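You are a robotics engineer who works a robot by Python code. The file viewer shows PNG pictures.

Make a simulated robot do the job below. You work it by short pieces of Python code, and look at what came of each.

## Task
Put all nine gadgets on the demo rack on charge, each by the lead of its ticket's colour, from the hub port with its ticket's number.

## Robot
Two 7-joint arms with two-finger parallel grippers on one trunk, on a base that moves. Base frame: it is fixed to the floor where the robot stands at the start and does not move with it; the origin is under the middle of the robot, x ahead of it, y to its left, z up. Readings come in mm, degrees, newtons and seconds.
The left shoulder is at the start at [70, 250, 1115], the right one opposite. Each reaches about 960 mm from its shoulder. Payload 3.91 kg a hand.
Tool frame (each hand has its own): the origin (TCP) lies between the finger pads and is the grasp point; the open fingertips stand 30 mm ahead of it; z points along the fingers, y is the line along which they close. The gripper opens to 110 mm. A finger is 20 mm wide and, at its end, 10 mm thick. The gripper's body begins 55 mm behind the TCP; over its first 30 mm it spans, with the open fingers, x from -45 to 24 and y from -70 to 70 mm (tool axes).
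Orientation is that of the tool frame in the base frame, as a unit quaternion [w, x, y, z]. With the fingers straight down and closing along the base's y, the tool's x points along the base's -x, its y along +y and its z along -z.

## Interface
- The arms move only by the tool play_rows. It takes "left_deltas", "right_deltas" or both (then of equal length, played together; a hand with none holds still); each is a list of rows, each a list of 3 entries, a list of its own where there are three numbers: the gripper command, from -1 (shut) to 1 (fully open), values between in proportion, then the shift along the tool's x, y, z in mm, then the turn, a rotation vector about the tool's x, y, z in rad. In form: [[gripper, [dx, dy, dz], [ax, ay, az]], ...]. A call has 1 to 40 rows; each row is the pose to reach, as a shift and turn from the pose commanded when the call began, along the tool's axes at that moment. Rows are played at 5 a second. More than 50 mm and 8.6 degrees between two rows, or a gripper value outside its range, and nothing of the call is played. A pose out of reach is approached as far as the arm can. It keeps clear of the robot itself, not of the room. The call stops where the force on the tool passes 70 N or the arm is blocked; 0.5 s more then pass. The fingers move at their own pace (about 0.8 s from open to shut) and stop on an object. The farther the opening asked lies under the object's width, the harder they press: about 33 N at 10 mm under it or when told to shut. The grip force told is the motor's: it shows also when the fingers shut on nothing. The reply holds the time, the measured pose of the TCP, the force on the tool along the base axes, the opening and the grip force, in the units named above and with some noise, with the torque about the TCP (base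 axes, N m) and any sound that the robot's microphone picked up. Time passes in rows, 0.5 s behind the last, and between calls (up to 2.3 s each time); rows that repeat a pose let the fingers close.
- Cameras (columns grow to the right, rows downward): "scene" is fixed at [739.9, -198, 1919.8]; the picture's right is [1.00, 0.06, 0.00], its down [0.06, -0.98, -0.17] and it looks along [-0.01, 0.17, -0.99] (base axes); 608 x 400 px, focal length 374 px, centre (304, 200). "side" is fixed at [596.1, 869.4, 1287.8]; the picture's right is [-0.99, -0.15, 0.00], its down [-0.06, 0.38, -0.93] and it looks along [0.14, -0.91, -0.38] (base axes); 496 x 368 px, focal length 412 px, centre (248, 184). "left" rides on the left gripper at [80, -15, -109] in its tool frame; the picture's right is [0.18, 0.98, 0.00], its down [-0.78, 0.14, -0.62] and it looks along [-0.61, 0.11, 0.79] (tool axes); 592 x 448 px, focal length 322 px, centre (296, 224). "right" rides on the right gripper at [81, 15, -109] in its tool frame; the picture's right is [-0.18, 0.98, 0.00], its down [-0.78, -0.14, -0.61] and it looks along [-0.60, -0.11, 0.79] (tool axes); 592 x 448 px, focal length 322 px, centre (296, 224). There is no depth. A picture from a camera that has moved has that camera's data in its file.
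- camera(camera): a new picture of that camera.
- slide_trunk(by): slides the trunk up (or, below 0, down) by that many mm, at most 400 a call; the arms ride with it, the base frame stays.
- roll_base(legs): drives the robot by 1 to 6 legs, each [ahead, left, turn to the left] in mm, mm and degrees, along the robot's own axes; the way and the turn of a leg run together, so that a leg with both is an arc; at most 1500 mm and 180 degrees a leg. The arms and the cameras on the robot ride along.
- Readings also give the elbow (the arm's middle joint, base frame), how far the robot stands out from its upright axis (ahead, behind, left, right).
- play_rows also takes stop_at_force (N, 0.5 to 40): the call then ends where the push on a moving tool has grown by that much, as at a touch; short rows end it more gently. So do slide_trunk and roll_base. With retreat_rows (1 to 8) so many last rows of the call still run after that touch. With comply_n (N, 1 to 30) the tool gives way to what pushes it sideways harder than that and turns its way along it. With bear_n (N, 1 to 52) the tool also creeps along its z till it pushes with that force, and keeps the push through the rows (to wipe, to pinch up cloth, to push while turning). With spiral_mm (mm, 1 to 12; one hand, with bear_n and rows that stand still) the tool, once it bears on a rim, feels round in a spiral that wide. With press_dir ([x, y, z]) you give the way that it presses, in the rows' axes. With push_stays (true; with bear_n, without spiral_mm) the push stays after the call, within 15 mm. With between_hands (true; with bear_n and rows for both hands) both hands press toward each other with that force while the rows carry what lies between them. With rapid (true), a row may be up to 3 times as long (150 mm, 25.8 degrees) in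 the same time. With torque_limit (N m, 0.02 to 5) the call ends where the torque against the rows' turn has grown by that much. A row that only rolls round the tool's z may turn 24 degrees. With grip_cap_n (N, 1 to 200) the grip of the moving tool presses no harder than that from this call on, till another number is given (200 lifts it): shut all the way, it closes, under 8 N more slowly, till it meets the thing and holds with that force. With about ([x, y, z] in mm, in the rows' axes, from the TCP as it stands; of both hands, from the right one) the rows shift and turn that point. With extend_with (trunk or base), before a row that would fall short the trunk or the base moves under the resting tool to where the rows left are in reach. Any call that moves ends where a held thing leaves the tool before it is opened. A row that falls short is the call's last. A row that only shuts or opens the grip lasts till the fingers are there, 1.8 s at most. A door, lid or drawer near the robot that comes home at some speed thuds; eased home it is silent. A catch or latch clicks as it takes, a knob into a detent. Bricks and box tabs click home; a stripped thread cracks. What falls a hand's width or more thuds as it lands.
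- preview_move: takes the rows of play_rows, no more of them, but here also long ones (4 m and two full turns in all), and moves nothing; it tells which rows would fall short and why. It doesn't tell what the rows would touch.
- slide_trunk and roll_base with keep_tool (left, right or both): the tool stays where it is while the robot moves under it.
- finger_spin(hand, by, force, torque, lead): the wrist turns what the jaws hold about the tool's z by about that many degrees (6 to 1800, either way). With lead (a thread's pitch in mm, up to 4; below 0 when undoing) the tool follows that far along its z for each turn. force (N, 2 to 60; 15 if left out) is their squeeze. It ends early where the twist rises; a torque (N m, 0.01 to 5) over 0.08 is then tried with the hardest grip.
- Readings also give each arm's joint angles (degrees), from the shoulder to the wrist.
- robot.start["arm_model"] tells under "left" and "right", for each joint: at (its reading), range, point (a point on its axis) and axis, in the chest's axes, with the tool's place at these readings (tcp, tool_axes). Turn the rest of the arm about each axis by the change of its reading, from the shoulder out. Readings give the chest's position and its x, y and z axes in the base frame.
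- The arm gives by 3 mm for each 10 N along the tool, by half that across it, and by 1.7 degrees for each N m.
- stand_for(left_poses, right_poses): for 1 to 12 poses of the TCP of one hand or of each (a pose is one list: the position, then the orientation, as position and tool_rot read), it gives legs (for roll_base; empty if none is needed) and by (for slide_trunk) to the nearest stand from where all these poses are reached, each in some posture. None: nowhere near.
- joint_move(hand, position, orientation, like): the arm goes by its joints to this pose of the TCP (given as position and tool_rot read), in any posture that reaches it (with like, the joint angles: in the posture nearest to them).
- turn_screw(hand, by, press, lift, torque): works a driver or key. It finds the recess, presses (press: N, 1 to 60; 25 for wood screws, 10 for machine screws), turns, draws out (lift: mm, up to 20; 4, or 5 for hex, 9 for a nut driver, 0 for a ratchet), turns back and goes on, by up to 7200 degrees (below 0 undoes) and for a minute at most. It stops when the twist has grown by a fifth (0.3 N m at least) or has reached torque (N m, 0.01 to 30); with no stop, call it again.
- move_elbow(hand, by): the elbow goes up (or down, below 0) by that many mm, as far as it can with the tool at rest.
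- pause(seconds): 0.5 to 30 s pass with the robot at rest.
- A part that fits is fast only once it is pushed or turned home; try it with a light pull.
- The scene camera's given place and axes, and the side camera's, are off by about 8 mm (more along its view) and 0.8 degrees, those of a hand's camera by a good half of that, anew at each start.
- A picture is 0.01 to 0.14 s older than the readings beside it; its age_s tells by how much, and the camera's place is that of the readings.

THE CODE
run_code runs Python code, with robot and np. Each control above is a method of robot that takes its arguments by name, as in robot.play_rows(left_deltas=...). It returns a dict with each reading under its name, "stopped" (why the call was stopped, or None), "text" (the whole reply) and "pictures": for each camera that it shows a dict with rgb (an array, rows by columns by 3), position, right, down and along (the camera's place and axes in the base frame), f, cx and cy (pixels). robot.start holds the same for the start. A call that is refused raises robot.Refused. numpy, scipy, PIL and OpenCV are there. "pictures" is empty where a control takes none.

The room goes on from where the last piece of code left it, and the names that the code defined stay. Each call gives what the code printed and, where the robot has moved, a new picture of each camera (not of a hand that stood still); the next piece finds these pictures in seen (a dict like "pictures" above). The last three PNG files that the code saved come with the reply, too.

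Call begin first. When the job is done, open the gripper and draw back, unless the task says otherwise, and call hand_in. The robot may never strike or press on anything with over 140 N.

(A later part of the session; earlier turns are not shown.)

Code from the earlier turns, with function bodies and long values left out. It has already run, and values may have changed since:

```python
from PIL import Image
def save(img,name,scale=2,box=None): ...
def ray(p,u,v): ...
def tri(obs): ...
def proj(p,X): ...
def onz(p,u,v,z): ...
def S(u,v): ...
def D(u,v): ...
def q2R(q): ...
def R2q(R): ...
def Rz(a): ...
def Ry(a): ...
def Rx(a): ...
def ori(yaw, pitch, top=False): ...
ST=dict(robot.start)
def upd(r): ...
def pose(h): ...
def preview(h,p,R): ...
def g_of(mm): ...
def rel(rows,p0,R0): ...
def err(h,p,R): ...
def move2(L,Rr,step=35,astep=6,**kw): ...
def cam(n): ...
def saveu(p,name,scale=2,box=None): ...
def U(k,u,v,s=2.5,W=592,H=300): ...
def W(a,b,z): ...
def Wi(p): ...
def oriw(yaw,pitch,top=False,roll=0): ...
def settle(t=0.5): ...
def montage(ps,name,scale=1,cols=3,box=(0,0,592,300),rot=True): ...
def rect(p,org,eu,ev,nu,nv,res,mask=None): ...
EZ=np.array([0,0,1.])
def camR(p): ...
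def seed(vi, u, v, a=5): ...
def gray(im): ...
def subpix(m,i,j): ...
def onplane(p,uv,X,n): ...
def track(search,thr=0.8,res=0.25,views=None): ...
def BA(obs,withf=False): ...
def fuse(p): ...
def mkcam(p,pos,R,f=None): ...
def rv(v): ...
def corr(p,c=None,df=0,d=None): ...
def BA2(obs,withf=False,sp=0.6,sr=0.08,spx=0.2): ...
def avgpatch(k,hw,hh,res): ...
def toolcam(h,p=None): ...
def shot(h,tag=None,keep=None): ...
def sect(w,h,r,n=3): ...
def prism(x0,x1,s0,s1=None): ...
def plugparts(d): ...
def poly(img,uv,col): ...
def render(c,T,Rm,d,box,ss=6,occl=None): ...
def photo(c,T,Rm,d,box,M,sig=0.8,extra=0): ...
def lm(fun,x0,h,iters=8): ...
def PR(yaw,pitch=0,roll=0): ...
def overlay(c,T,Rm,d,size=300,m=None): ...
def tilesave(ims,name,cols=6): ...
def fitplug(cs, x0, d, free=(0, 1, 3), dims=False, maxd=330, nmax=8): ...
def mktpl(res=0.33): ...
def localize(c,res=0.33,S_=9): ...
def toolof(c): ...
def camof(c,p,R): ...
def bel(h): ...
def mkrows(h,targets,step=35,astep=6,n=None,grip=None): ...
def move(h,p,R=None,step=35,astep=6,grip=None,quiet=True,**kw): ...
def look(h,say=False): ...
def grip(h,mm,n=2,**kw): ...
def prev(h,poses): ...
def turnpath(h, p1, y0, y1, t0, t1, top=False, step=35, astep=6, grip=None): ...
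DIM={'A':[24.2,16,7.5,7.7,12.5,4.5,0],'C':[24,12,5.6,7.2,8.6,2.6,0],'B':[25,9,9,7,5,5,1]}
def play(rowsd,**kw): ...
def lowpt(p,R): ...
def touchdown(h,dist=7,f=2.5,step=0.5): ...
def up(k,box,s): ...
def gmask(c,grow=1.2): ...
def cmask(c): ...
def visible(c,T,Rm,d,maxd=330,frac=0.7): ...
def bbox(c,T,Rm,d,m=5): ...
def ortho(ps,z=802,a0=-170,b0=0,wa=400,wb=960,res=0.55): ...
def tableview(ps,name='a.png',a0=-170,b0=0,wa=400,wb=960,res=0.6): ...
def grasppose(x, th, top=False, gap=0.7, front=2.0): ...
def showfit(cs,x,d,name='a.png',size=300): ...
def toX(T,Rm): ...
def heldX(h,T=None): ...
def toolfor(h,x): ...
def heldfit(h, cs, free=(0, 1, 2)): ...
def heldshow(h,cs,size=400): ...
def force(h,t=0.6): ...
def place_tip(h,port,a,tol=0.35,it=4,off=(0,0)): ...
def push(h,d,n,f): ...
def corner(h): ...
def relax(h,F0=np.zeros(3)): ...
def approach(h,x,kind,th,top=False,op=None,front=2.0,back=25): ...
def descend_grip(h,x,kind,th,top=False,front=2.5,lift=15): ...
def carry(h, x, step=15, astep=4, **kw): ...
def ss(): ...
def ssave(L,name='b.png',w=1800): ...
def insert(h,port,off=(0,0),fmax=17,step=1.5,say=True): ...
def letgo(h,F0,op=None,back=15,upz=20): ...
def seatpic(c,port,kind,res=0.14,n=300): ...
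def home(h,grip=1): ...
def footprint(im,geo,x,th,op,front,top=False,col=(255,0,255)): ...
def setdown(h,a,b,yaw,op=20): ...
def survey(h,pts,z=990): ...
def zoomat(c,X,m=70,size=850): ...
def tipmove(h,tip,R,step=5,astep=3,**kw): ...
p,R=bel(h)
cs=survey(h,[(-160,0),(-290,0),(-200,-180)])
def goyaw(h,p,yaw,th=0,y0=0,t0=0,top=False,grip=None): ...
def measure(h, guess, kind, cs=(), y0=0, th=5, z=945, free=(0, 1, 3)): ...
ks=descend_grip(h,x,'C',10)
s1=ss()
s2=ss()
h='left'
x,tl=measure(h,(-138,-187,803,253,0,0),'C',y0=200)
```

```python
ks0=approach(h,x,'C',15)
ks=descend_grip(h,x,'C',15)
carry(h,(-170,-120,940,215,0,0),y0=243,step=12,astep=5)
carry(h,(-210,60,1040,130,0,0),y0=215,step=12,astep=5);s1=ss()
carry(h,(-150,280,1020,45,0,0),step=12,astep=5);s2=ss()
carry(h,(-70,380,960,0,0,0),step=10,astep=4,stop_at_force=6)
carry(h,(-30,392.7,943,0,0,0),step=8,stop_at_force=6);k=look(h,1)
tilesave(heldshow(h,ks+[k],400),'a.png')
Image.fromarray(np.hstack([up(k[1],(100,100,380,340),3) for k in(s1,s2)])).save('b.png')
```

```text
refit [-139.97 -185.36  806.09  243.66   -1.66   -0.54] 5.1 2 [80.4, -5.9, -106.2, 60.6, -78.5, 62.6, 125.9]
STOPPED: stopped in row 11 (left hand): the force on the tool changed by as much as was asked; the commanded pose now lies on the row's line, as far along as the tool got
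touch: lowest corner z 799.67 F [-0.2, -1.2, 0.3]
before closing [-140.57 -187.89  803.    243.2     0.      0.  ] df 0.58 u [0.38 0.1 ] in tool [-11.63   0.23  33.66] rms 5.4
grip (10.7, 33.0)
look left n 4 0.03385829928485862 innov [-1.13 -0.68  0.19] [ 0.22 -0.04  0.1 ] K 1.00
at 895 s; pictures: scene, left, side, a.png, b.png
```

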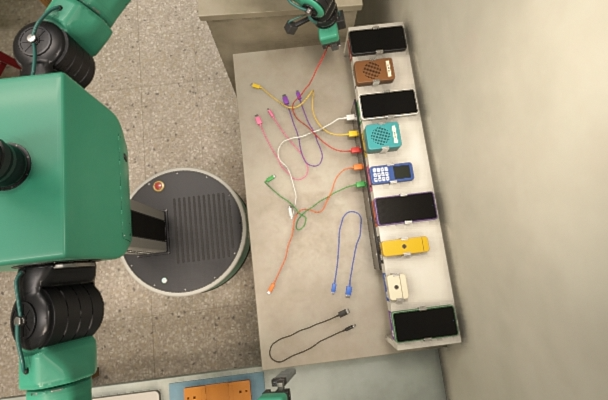

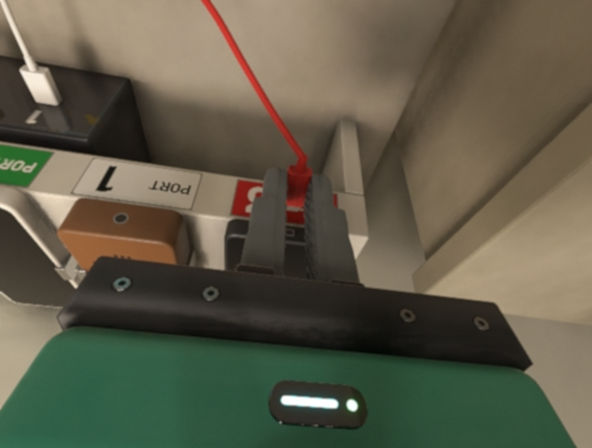

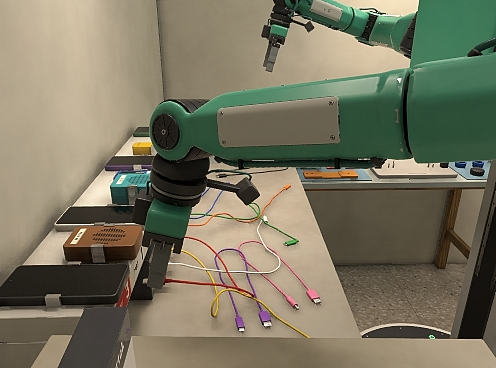

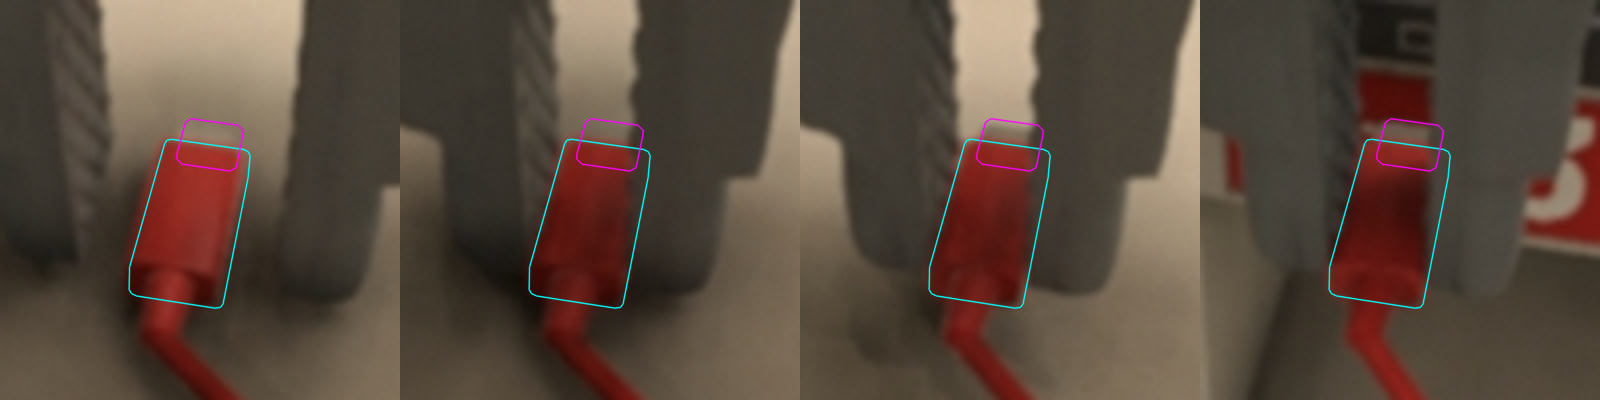

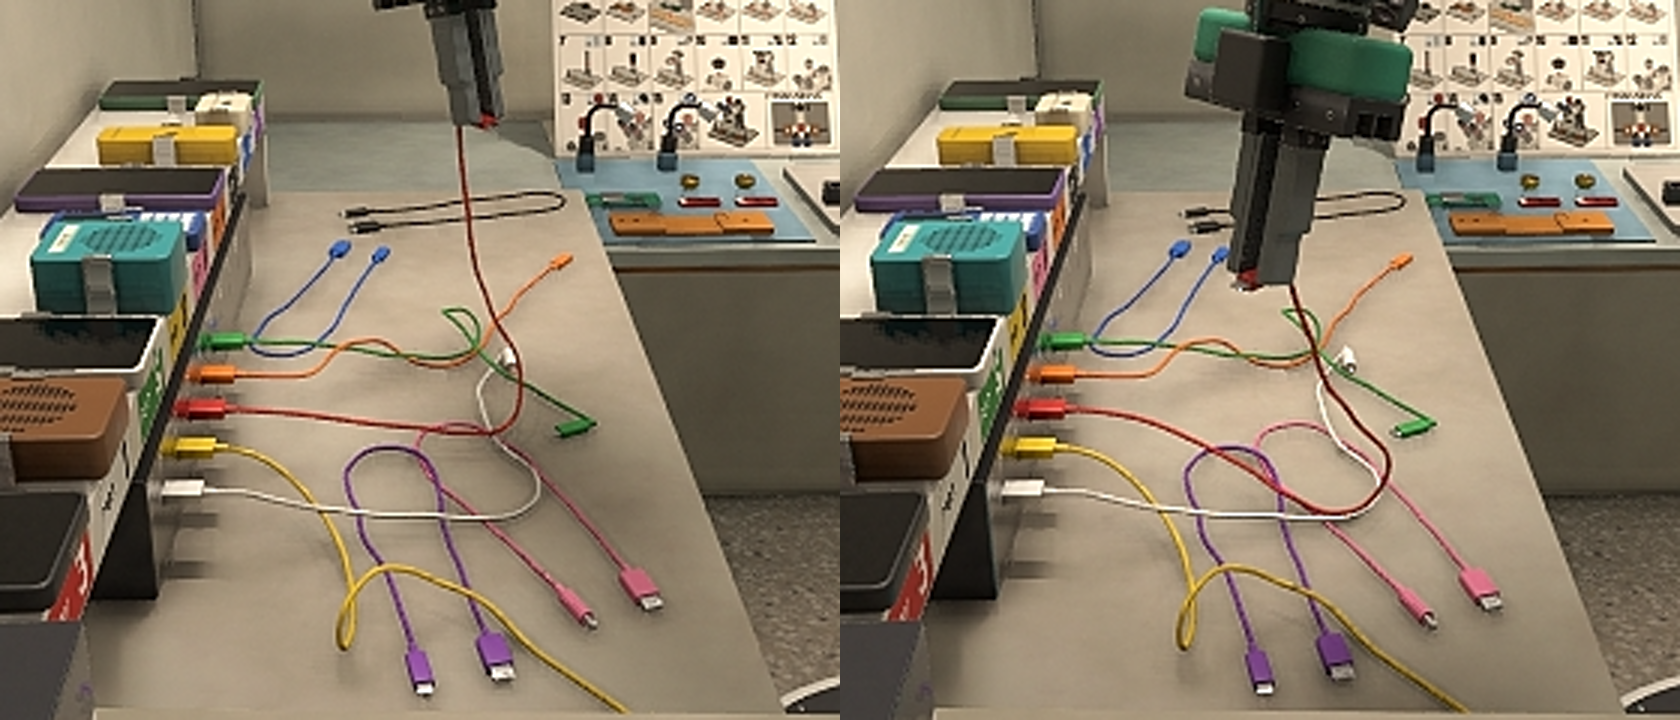

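```python
ok,F0,c=insert(h,'g0',step=1.2)
tilesave(heldshow(h,[k,c],400),'a.png')
```

```text
at [-11.33   0.03   0.16   0.07  -0.11  -0.33] n 4
SOUND heard snap
a -11.3 (0.1 0.3) F -1 -0 0 n4 | a -9.9 (0.6 0.4) F -1 -1 0 n4 | a -8.7 (1.1 0.7) F -1 -1 -0 n4 | a -7.5 (0.7 0.8) F -1 -1 -6 n4 | a -6.8 (0.4 0.4) F -2 -1 -1 n4 | a -5.5 (0.5 0.2) F -4 -1 -0 n4 | a -4.8 (0.7 0.2) F -8 -0 -0 n4 | a -4.0 (0.6 0.2) F -9 -2 -0 n4 | a -3.6 (0.5 0.3) F -9 -1 -2 n4 | a -3.4 (0.4 0.2) F -10 -2 1 n4 | a -2.9 (0.3 0.2) F -11 -3 0 n4 | a 0.3 (0.1 0.1) F -8 -1 -1 n4 snap | a 0.6 (0.1 0.1) F -13 -2 1 n4 | a 0.6 (0.1 0.1) F -12 -2 -1 n4 | a 0.6 (0.1 0.2) F -20 -1 2 n4
IN snap True corner -1.7
at 932 s; pictures: scene, left, side, a.png
```

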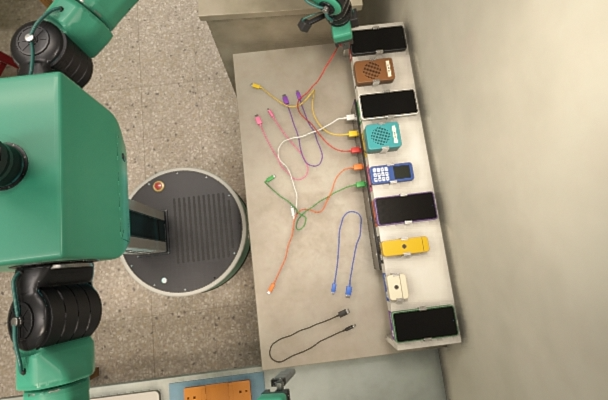

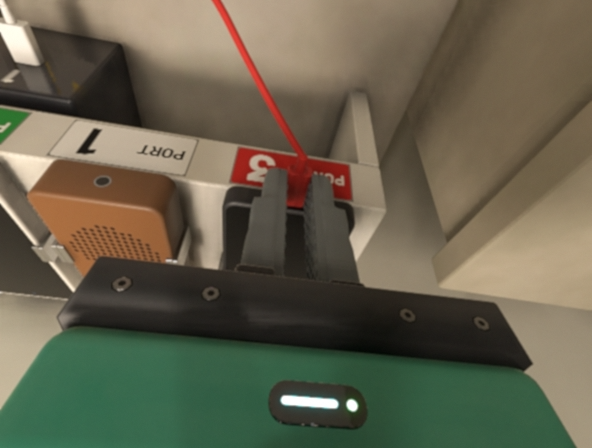

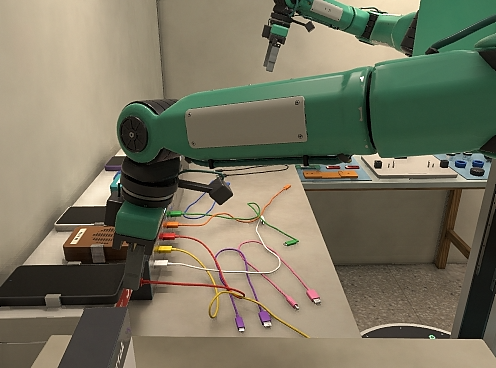

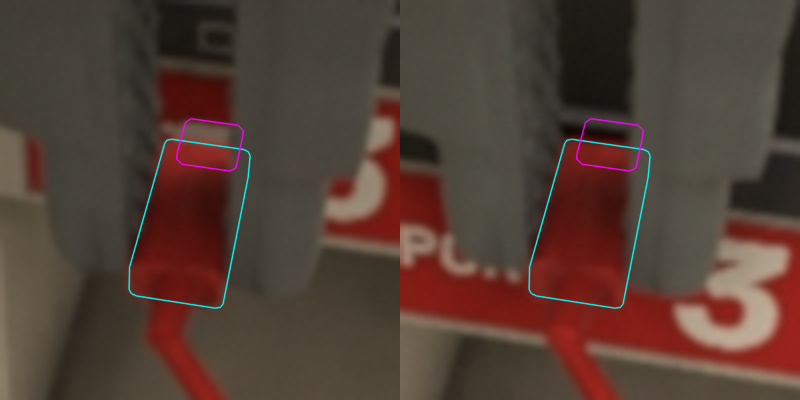

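```python
k5,k6=letgo(h,F0,back=6,upz=25)
move(h,W(-70,385,1040),oriw(0,3),grip=1);k9=look(h)
tilesave([seatpic(k9,'g0','C')],'b.png')
cs=survey(h,[(-150,300),(-290,300),(-200,130)],1020)
move(h,W(-260,250,960),oriw(0,35));kv=look(h);home(h)
tableview(cs,'a.png',-185,220,370,480,0.45);saveu(kv,'c.png',2.2,(0,0,592,280))
```

```text
relaxed [-2.08 -0.85 -1.1 ] [  0.78 392.84 941.83   0.08  -0.08  -0.29]
picture: b = 460 - 0.45*col, a = 0 - 0.45*row
at 951 s; pictures: scene, left, side, b.png, a.png, c.png
```

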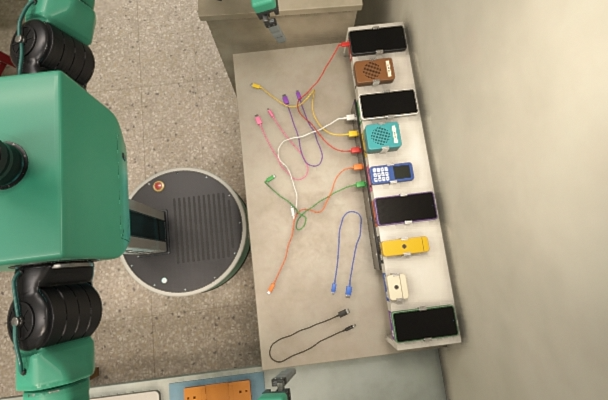

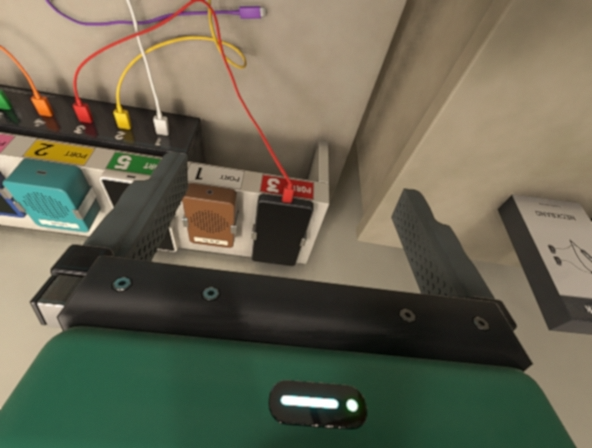

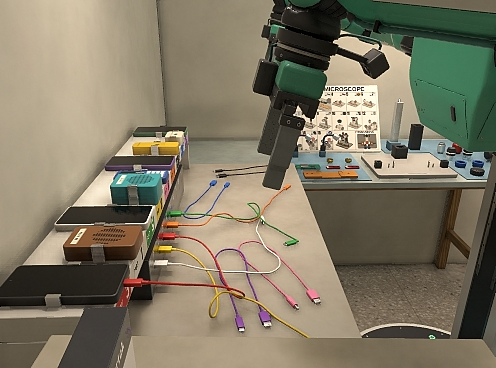

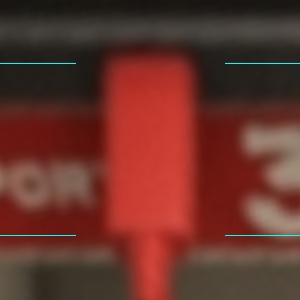

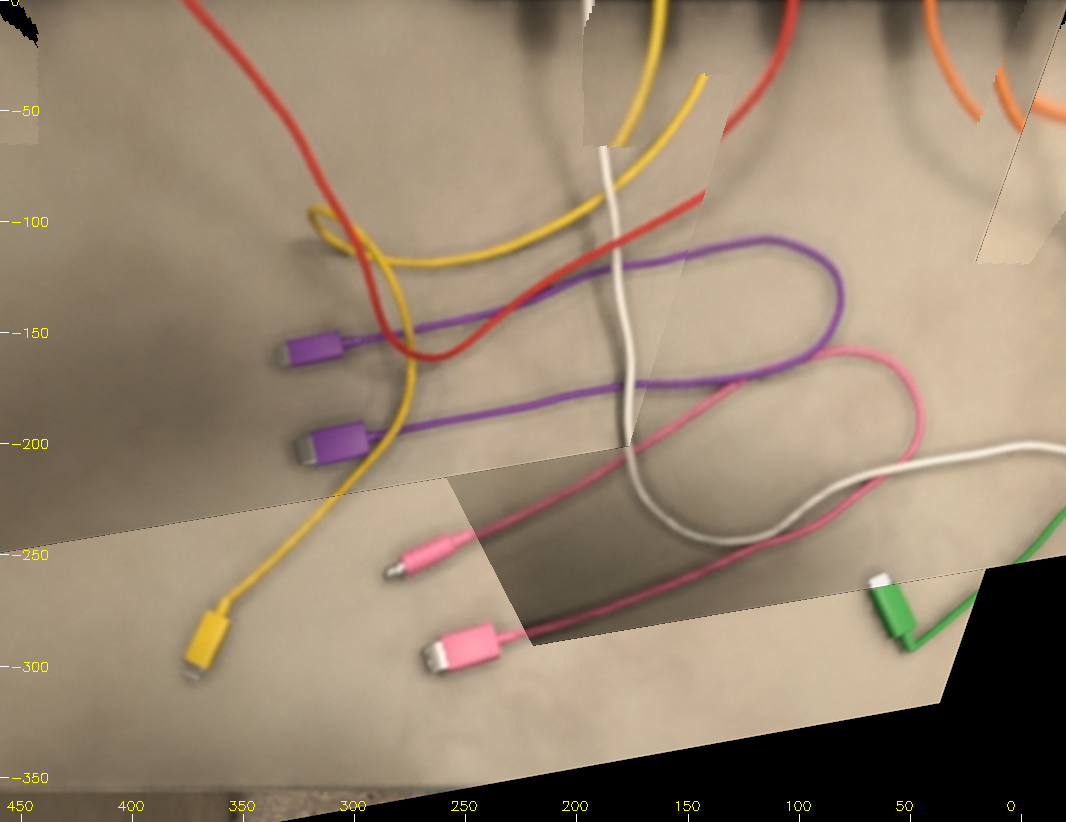

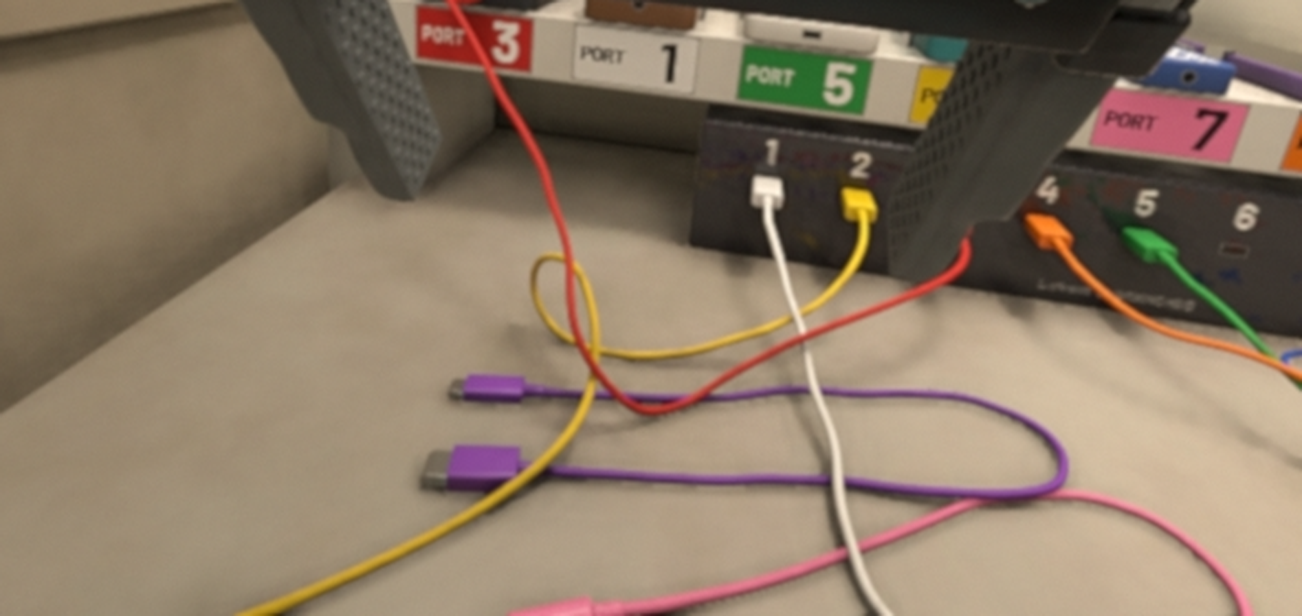

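```python
move(h,W(-230,330,1060),oriw(0,0));goyaw(h,W(-250,350,1030),120)
x,tl=measure(h,(-301,371,803,158,0,0),'C',y0=120,z=965)
ks0=approach(h,x,'C',15)
ks=descend_grip(h,x,'C',15)
carry(h,(-270,330,920,130,0,0),y0=158,step=12,astep=5)
carry(h,(-220,220,1010,60,0,0),step=10,astep=5,stop_at_force=6);s1=ss()
carry(h,(-150,100,1010,0,0,0),step=10,astep=5,stop_at_force=6);s2=ss()
tilesave(tl+heldshow(h,ks,300),'a.png')
Image.fromarray(np.hstack([up(k[1],(100,100,380,340),3) for k in(s1,s2)])).save('b.png')
```

```text
plug [-299.68  370.85  803.    154.28    0.      0.  ] rms 4.8 2
refit [-298.6   371.1   803.58  153.69    0.16    1.82] 5.1 2 [86.8, 60.9, -117.4, 111.8, -96.4, 76.1, 25.9]
STOPPED: stopped in row 11 (left hand): the force on the tool changed by as much as was asked; the commanded pose now lies on the row's line, as far along as the tool got
touch: lowest corner z 799.74 F [0.9, -1.3, 0.0]
before closing [-301.02  370.9   803.    152.96    0.      0.  ] df 1.23 u [0.81 0.21] in tool [-10.07  -0.36  32.36] rms 5.7
grip (10.8, 33.2)
at 987 s; pictures: scene, left, side, a.png, b.png
```

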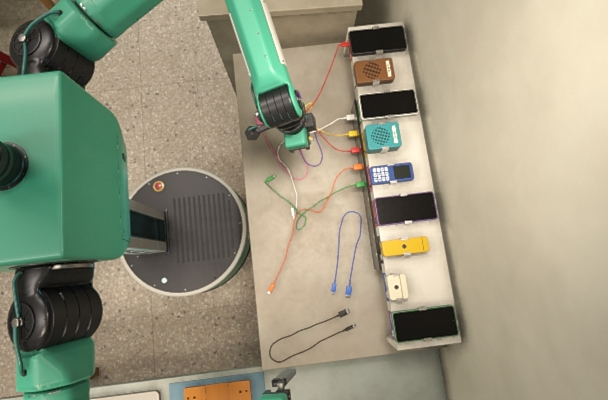

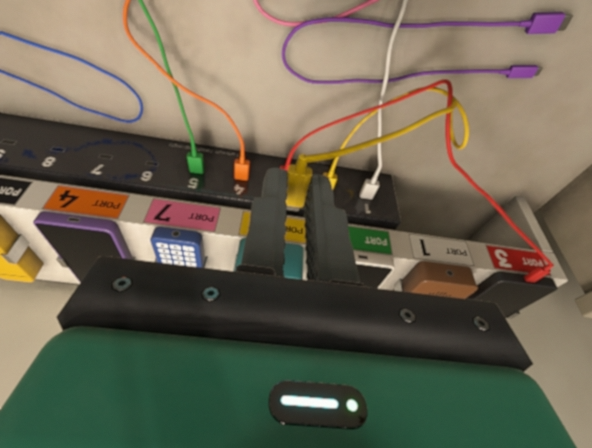

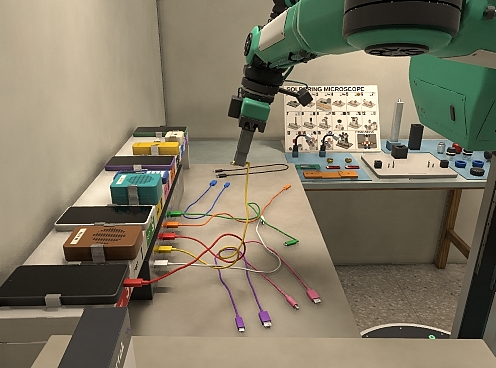

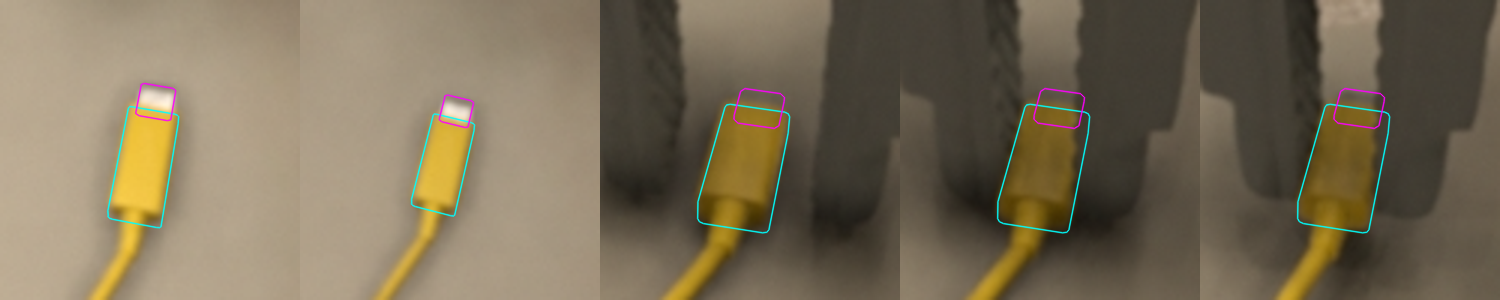

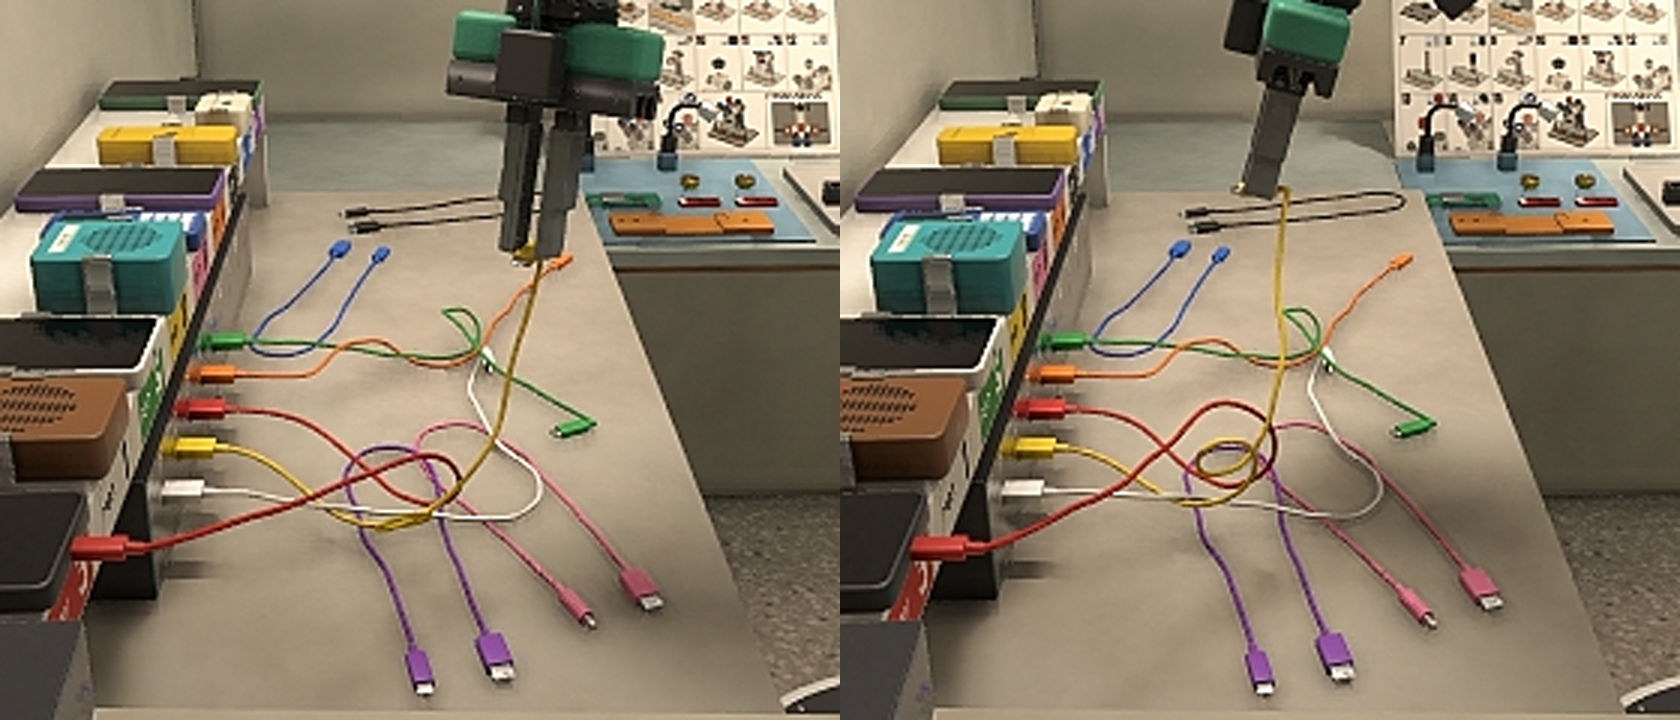

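```python
carry(h,(-70,98,975,0,0,0),step=8,stop_at_force=5)
carry(h,(-30,98,957,0,0,0),step=8,stop_at_force=5);k=look(h,1);print(force(h,1.5))
ok,F0,c=insert(h,'g3',step=1.2)
tl=heldshow(h,[k,c],300)
if ok:
    k5,k6=letgo(h,F0,back=6,upz=25)
    move(h,W(-75,98,1055),oriw(0,3),grip=1);k9=look(h);tl.append(seatpic(k9,'g3','C'))
    cs=survey(h,[(-200,130),(-290,200),(-200,300)],1040)
    move(h,W(-270,150,1000),oriw(0,35));kv=look(h);home(h)
    tableview(cs,'a.png',-185,220,370,480,0.5);saveu(kv,'c.png',2.2,(0,0,592,280))
tilesave(tl,'b.png')
```

```text
look left n 15 0.030915503964422445 innov [ 0.71 -0.39 -0.65] [-0.35  0.19 -0.14] K 1.00
[ 0.01 -0.51 -1.  ]
at [-10.97   0.27   0.08  -0.15   0.17   0.17] n 14
SOUND heard snap
a -9.9 (0.8 0.0) F -0 0 -0 n14 | a -8.7 (0.8 0.1) F -1 -0 -0 n14 | a -7.8 (0.1 0.0) F 0 1 -0 n14 | a -6.5 (-0.0 0.0) F -2 -1 0 n14 | a -6.3 (-0.0 0.1) F -4 -0 -2 n14 | a -5.7 (-0.1 0.1) F -6 0 0 n14 | a -5.3 (-0.0 0.1) F -7 -1 -2 n14 | a -4.5 (0.0 0.1) F -8 -1 -2 n15 | a -3.7 (0.0 0.1) F -10 1 0 n15 | a -1.3 (-0.1 0.1) F -7 1 0 n14 snap | a -0.5 (-0.2 0.1) F -10 1 0 n14 | a -0.5 (-0.2 0.1) F -12 0 -1 n14 | a -0.5 (-0.1 0.1) F -15 1 0 n14 | a -0.4 (-0.2 0.1) F -18 1 -0 n15
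IN snap True corner -1.1
relaxed [-0.56 -0.31 -0.9 ] [ -0.47  97.92 955.8    0.22   0.07   0.16]
picture: b = 460 - 0.50*col, a = 0 - 0.50*row
at 1048 s; pictures: scene, left, side, a.png, c.png, b.png
```

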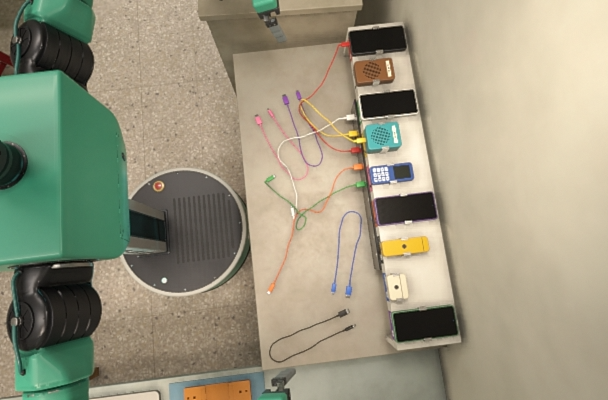

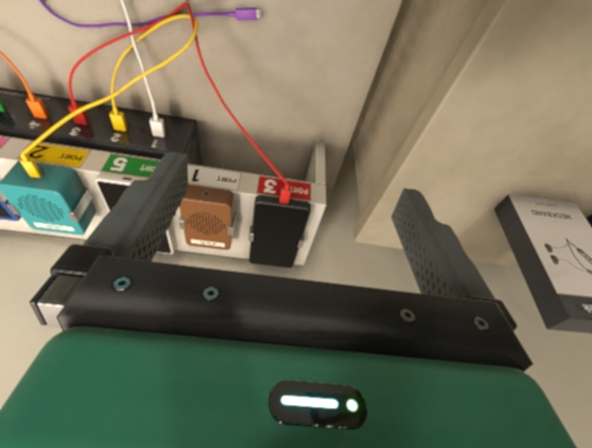

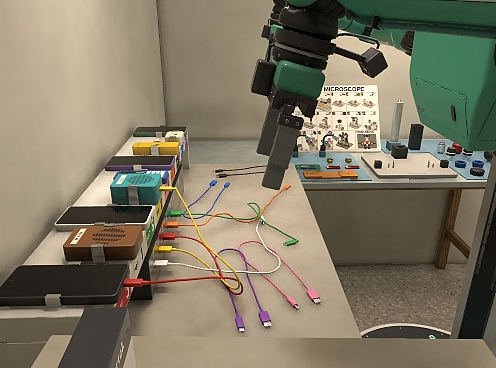

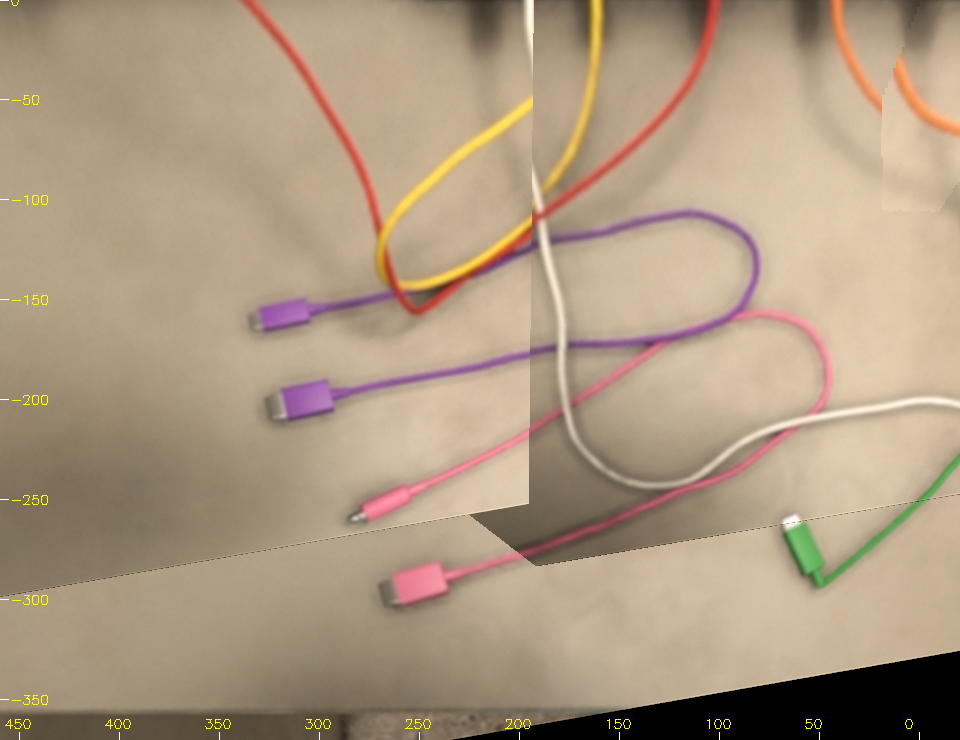

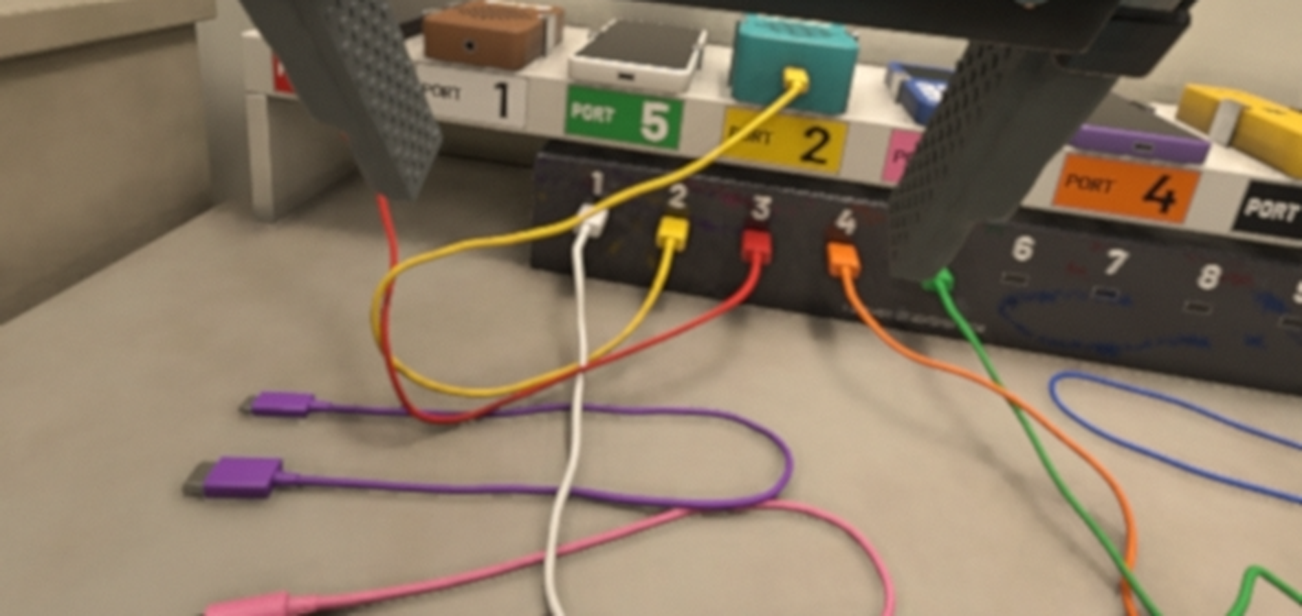

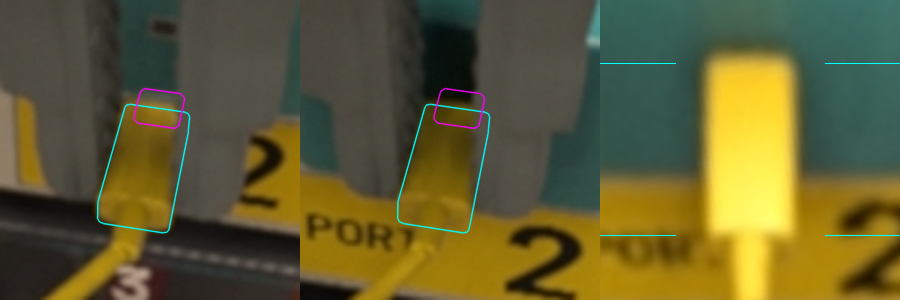

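```python
move(h,W(-250,100,1040),oriw(0,0))
x,tl=measure(h,(-264,63,803,20,0,0),'C')
ks0=approach(h,x,'C',15)
ks=descend_grip(h,x,'C',15,front=3)
carry(h,(-240,70,930,10,0,0),step=12)
carry(h,(-200,130,1060,0,0,0),step=10,stop_at_force=6);s1=ss()
carry(h,(-120,196,1040,0,0,0),step=10,stop_at_force=6)
carry(h,(-60,196,965,0,0,0),step=8,stop_at_force=6)
carry(h,(-30,196,943,0,0,0),step=8,stop_at_force=5);k=look(h,1);s2=ss()
tilesave(tl+heldshow(h,ks+[k],300),'a.png')
Image.fromarray(np.hstack([up(k[1],(100,100,380,340),3) for k in(s1,s2)])).save('b.png')
```

```text
plug [-263.41   64.1   803.     26.14    0.      0.  ] rms 7.8 2
refit [-266.6    61.86  806.33   26.44   -3.6    -0.71] 9.0 2 [87.2, 17.9, -120.1, 116.9, -119.8, 74.3, -45.8]
STOPPED: stopped in row 11 (left hand): the force on the tool changed by as much as was asked; the commanded pose now lies on the row's line, as far along as the tool got
touch: lowest corner z 798.99 F [0.7, -0.3, 0.5]
before closing [-263.29   63.72  803.     25.77    0.      0.  ] df -0.06 u [-0.04 -0.01] in tool [-11.56   0.3   33.45] rms 7.4
grip (11.0, 33.2)
look left n 9 0.06011029911758926 innov [ 0.12  0.15 -0.43] [0.13 0.09 0.09] K 0.99
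at 1087 s; pictures: scene, left, side, a.png, b.png
```

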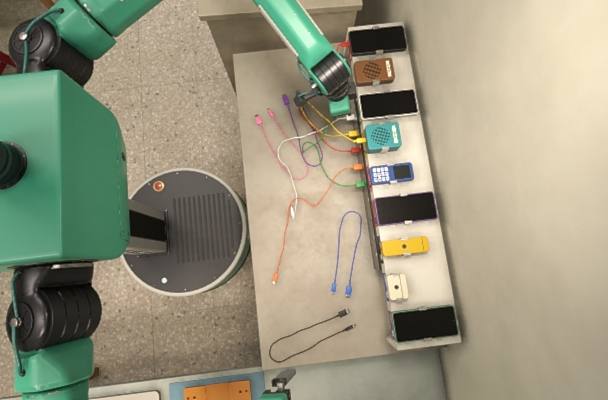

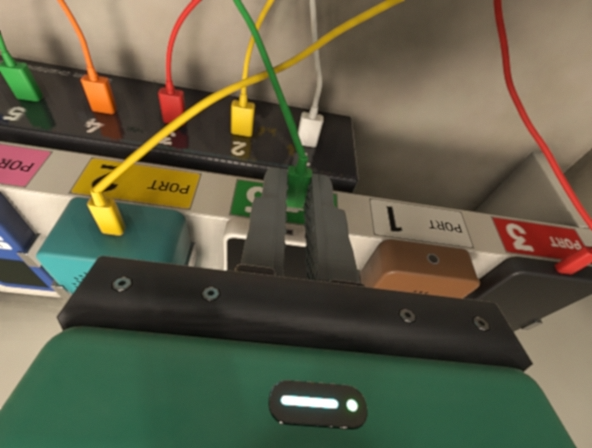

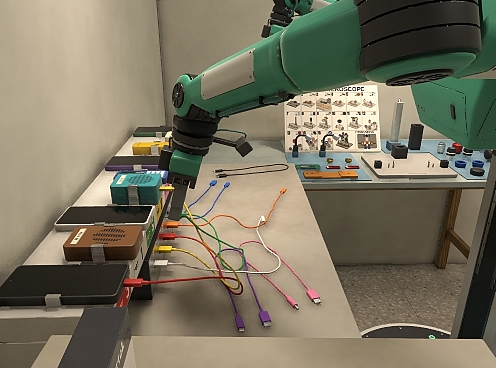

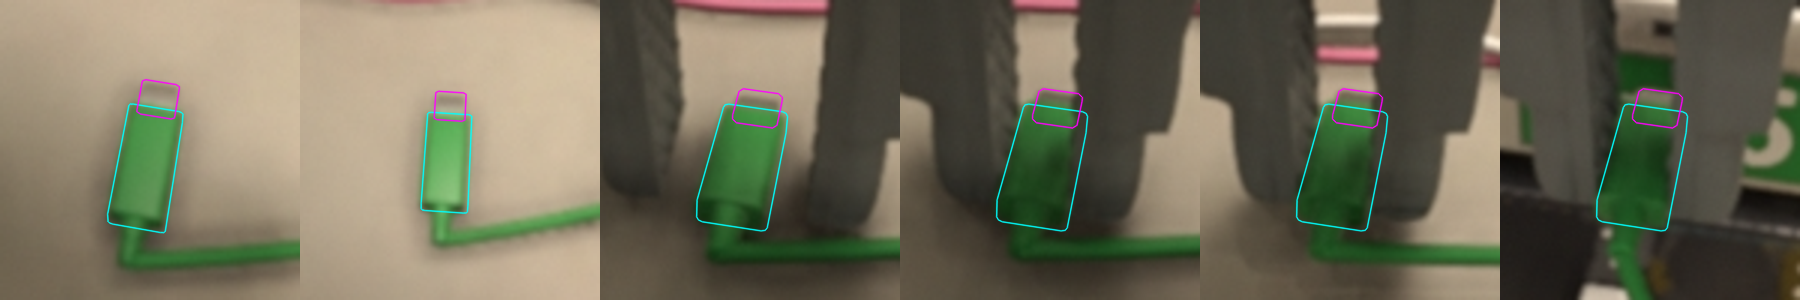

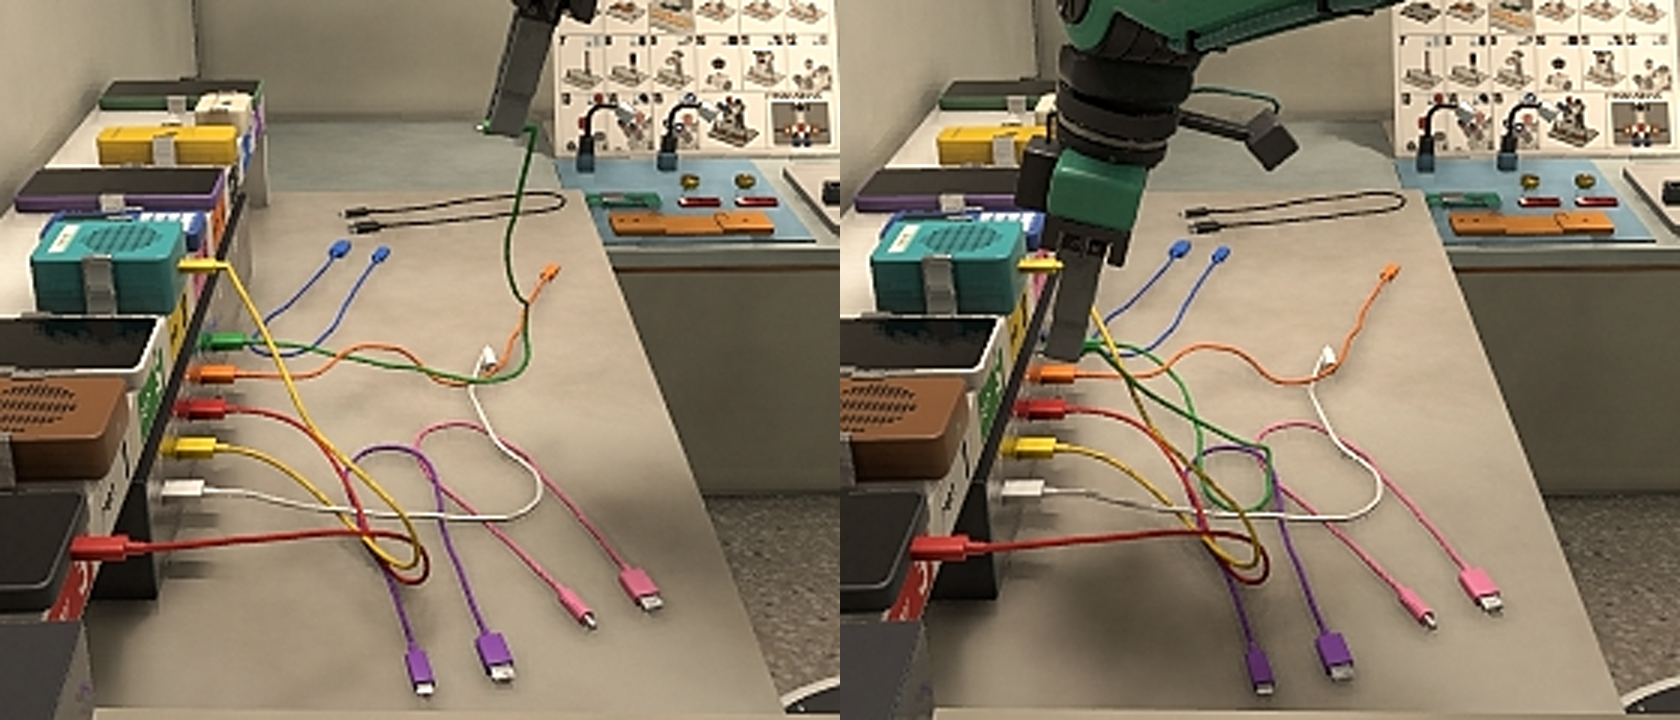

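```python
ok,F0,c=insert(h,'g2',step=1.2)
tl=heldshow(h,[k,c],300)
if ok:
    k5,k6=letgo(h,F0,back=6,upz=25)
    move(h,W(-75,196,1045),oriw(0,3),grip=1);k9=look(h);tl.append(seatpic(k9,'g2','C'));home(h)
    h='right';move(h,W(-180,-290,1020),oriw(0,0))
    x,t2=measure(h,(-127,-298,803,-104,0,0),'C');tl+=t2
tilesave(tl,'b.png')
```

```text
at [-10.6   -0.07  -0.3   -0.38   0.18  -0.3 ] n 8
SOUND heard snap
a -9.6 (0.3 0.3) F -1 0 0 n8 | a -8.4 (0.3 0.3) F -0 0 -0 n8 | a -7.1 (-0.5 0.5) F 0 -1 0 n8 | a -6.3 (-0.1 -0.5) F -2 -0 -2 n8 | a -5.2 (-0.1 -0.6) F -4 1 -0 n8 | a -4.7 (-0.1 -0.6) F -3 1 -0 n8 | a -4.1 (-0.1 -0.5) F -7 0 -2 n8 | a -3.2 (-0.2 -0.5) F -7 1 -2 n8 | a -2.9 (-0.2 -0.5) F -9 1 -2 n8 | a -2.1 (-0.2 -0.5) F -11 1 -3 n9 | a 0.5 (-0.2 -0.6) F -8 -0 -3 n9 snap | a 1.0 (-0.2 -0.6) F -14 1 -3 n9 | a 1.0 (-0.2 -0.6) F -13 1 -0 n9 | a 1.0 (-0.2 -0.5) F -16 1 -2 n9 | a 1.1 (-0.2 -0.6) F -17 -0 -3 n9
IN snap True corner -1.4
relaxed [ 0.23  0.16 -3.1 ] [  0.89 196.02 941.05  -0.4    0.15  -0.35]
plug [-128.51 -299.73  803.   -106.58    0.      0.  ] rms 4.0 2
at 1142 s; pictures: scene, right, left, side, b.png
```

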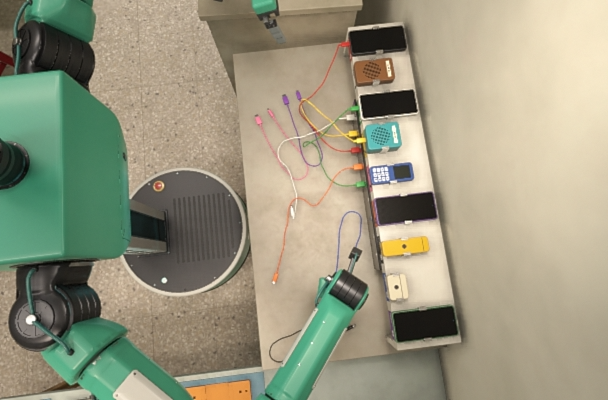

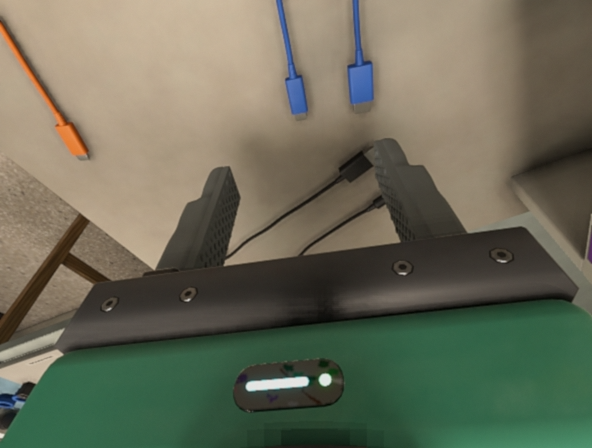

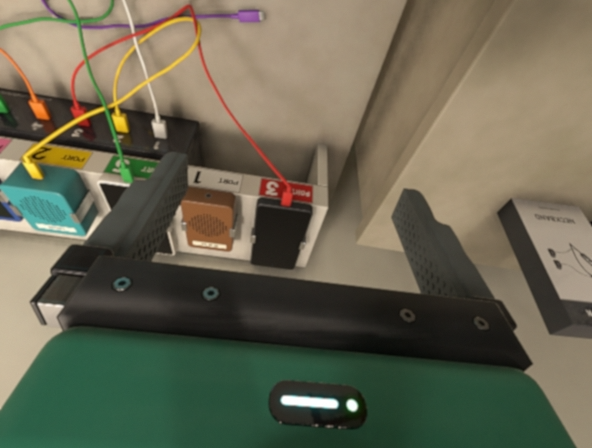

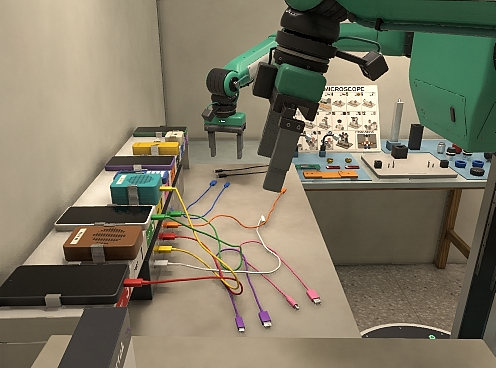

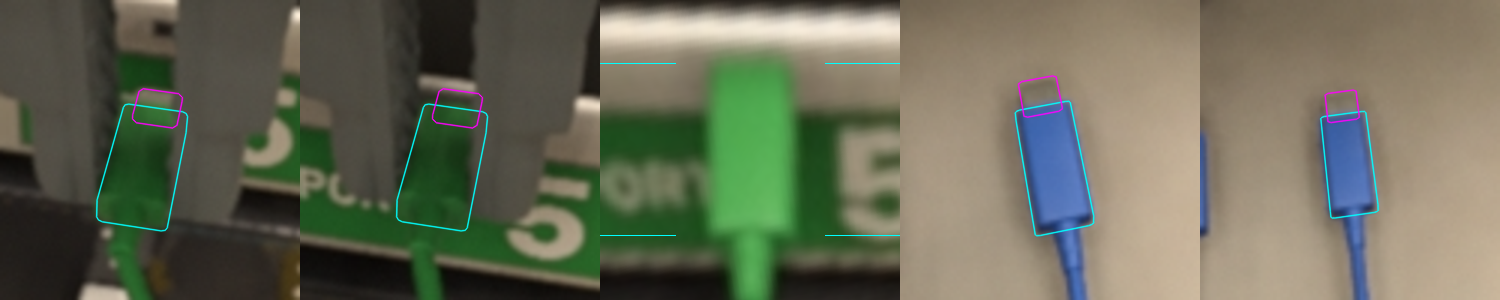

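```python
ks0=approach(h,x,'C',10)
ks=descend_grip(h,x,'C',10)
carry(h,(-170,-250,950,-110,0,0),step=12)
carry(h,(-270,-130,1100,-130,0,0),step=12,stop_at_force=6);s1=ss()
carry(h,(-310,-80,1150,-140,0,0),step=8,stop_at_force=6);s2=ss()
Image.fromarray(np.hstack([up(k[1],(130,100,350,290),4) for k in(s1,s2)])).save('b.png');print(ST['right_joint angles'])
```

```text
refit [-127.03 -299.55  804.5  -106.01    0.47    7.41] 5.2 2 [82.8, 42.4, -109.3, 91.0, -100.3, 75.1, -20.9]
STOPPED: stopped in row 11 (right hand): the force on the tool changed by as much as was asked; the commanded pose now lies on the row's line, as far along as the tool got
touch: lowest corner z 799.47 F [-0.4, -1.0, 1.1]
before closing [-128.15 -300.31  803.   -105.98    0.      0.  ] df 0.45 u [0.33 0.07] in tool [-12.26   0.54  31.02] rms 5.9
grip (10.8, 33.4)
[109.4, 28.0, -90.9, 115.3, -63.5, 96.9, 48.1]
at 1171 s; pictures: scene, right, side, b.png
```

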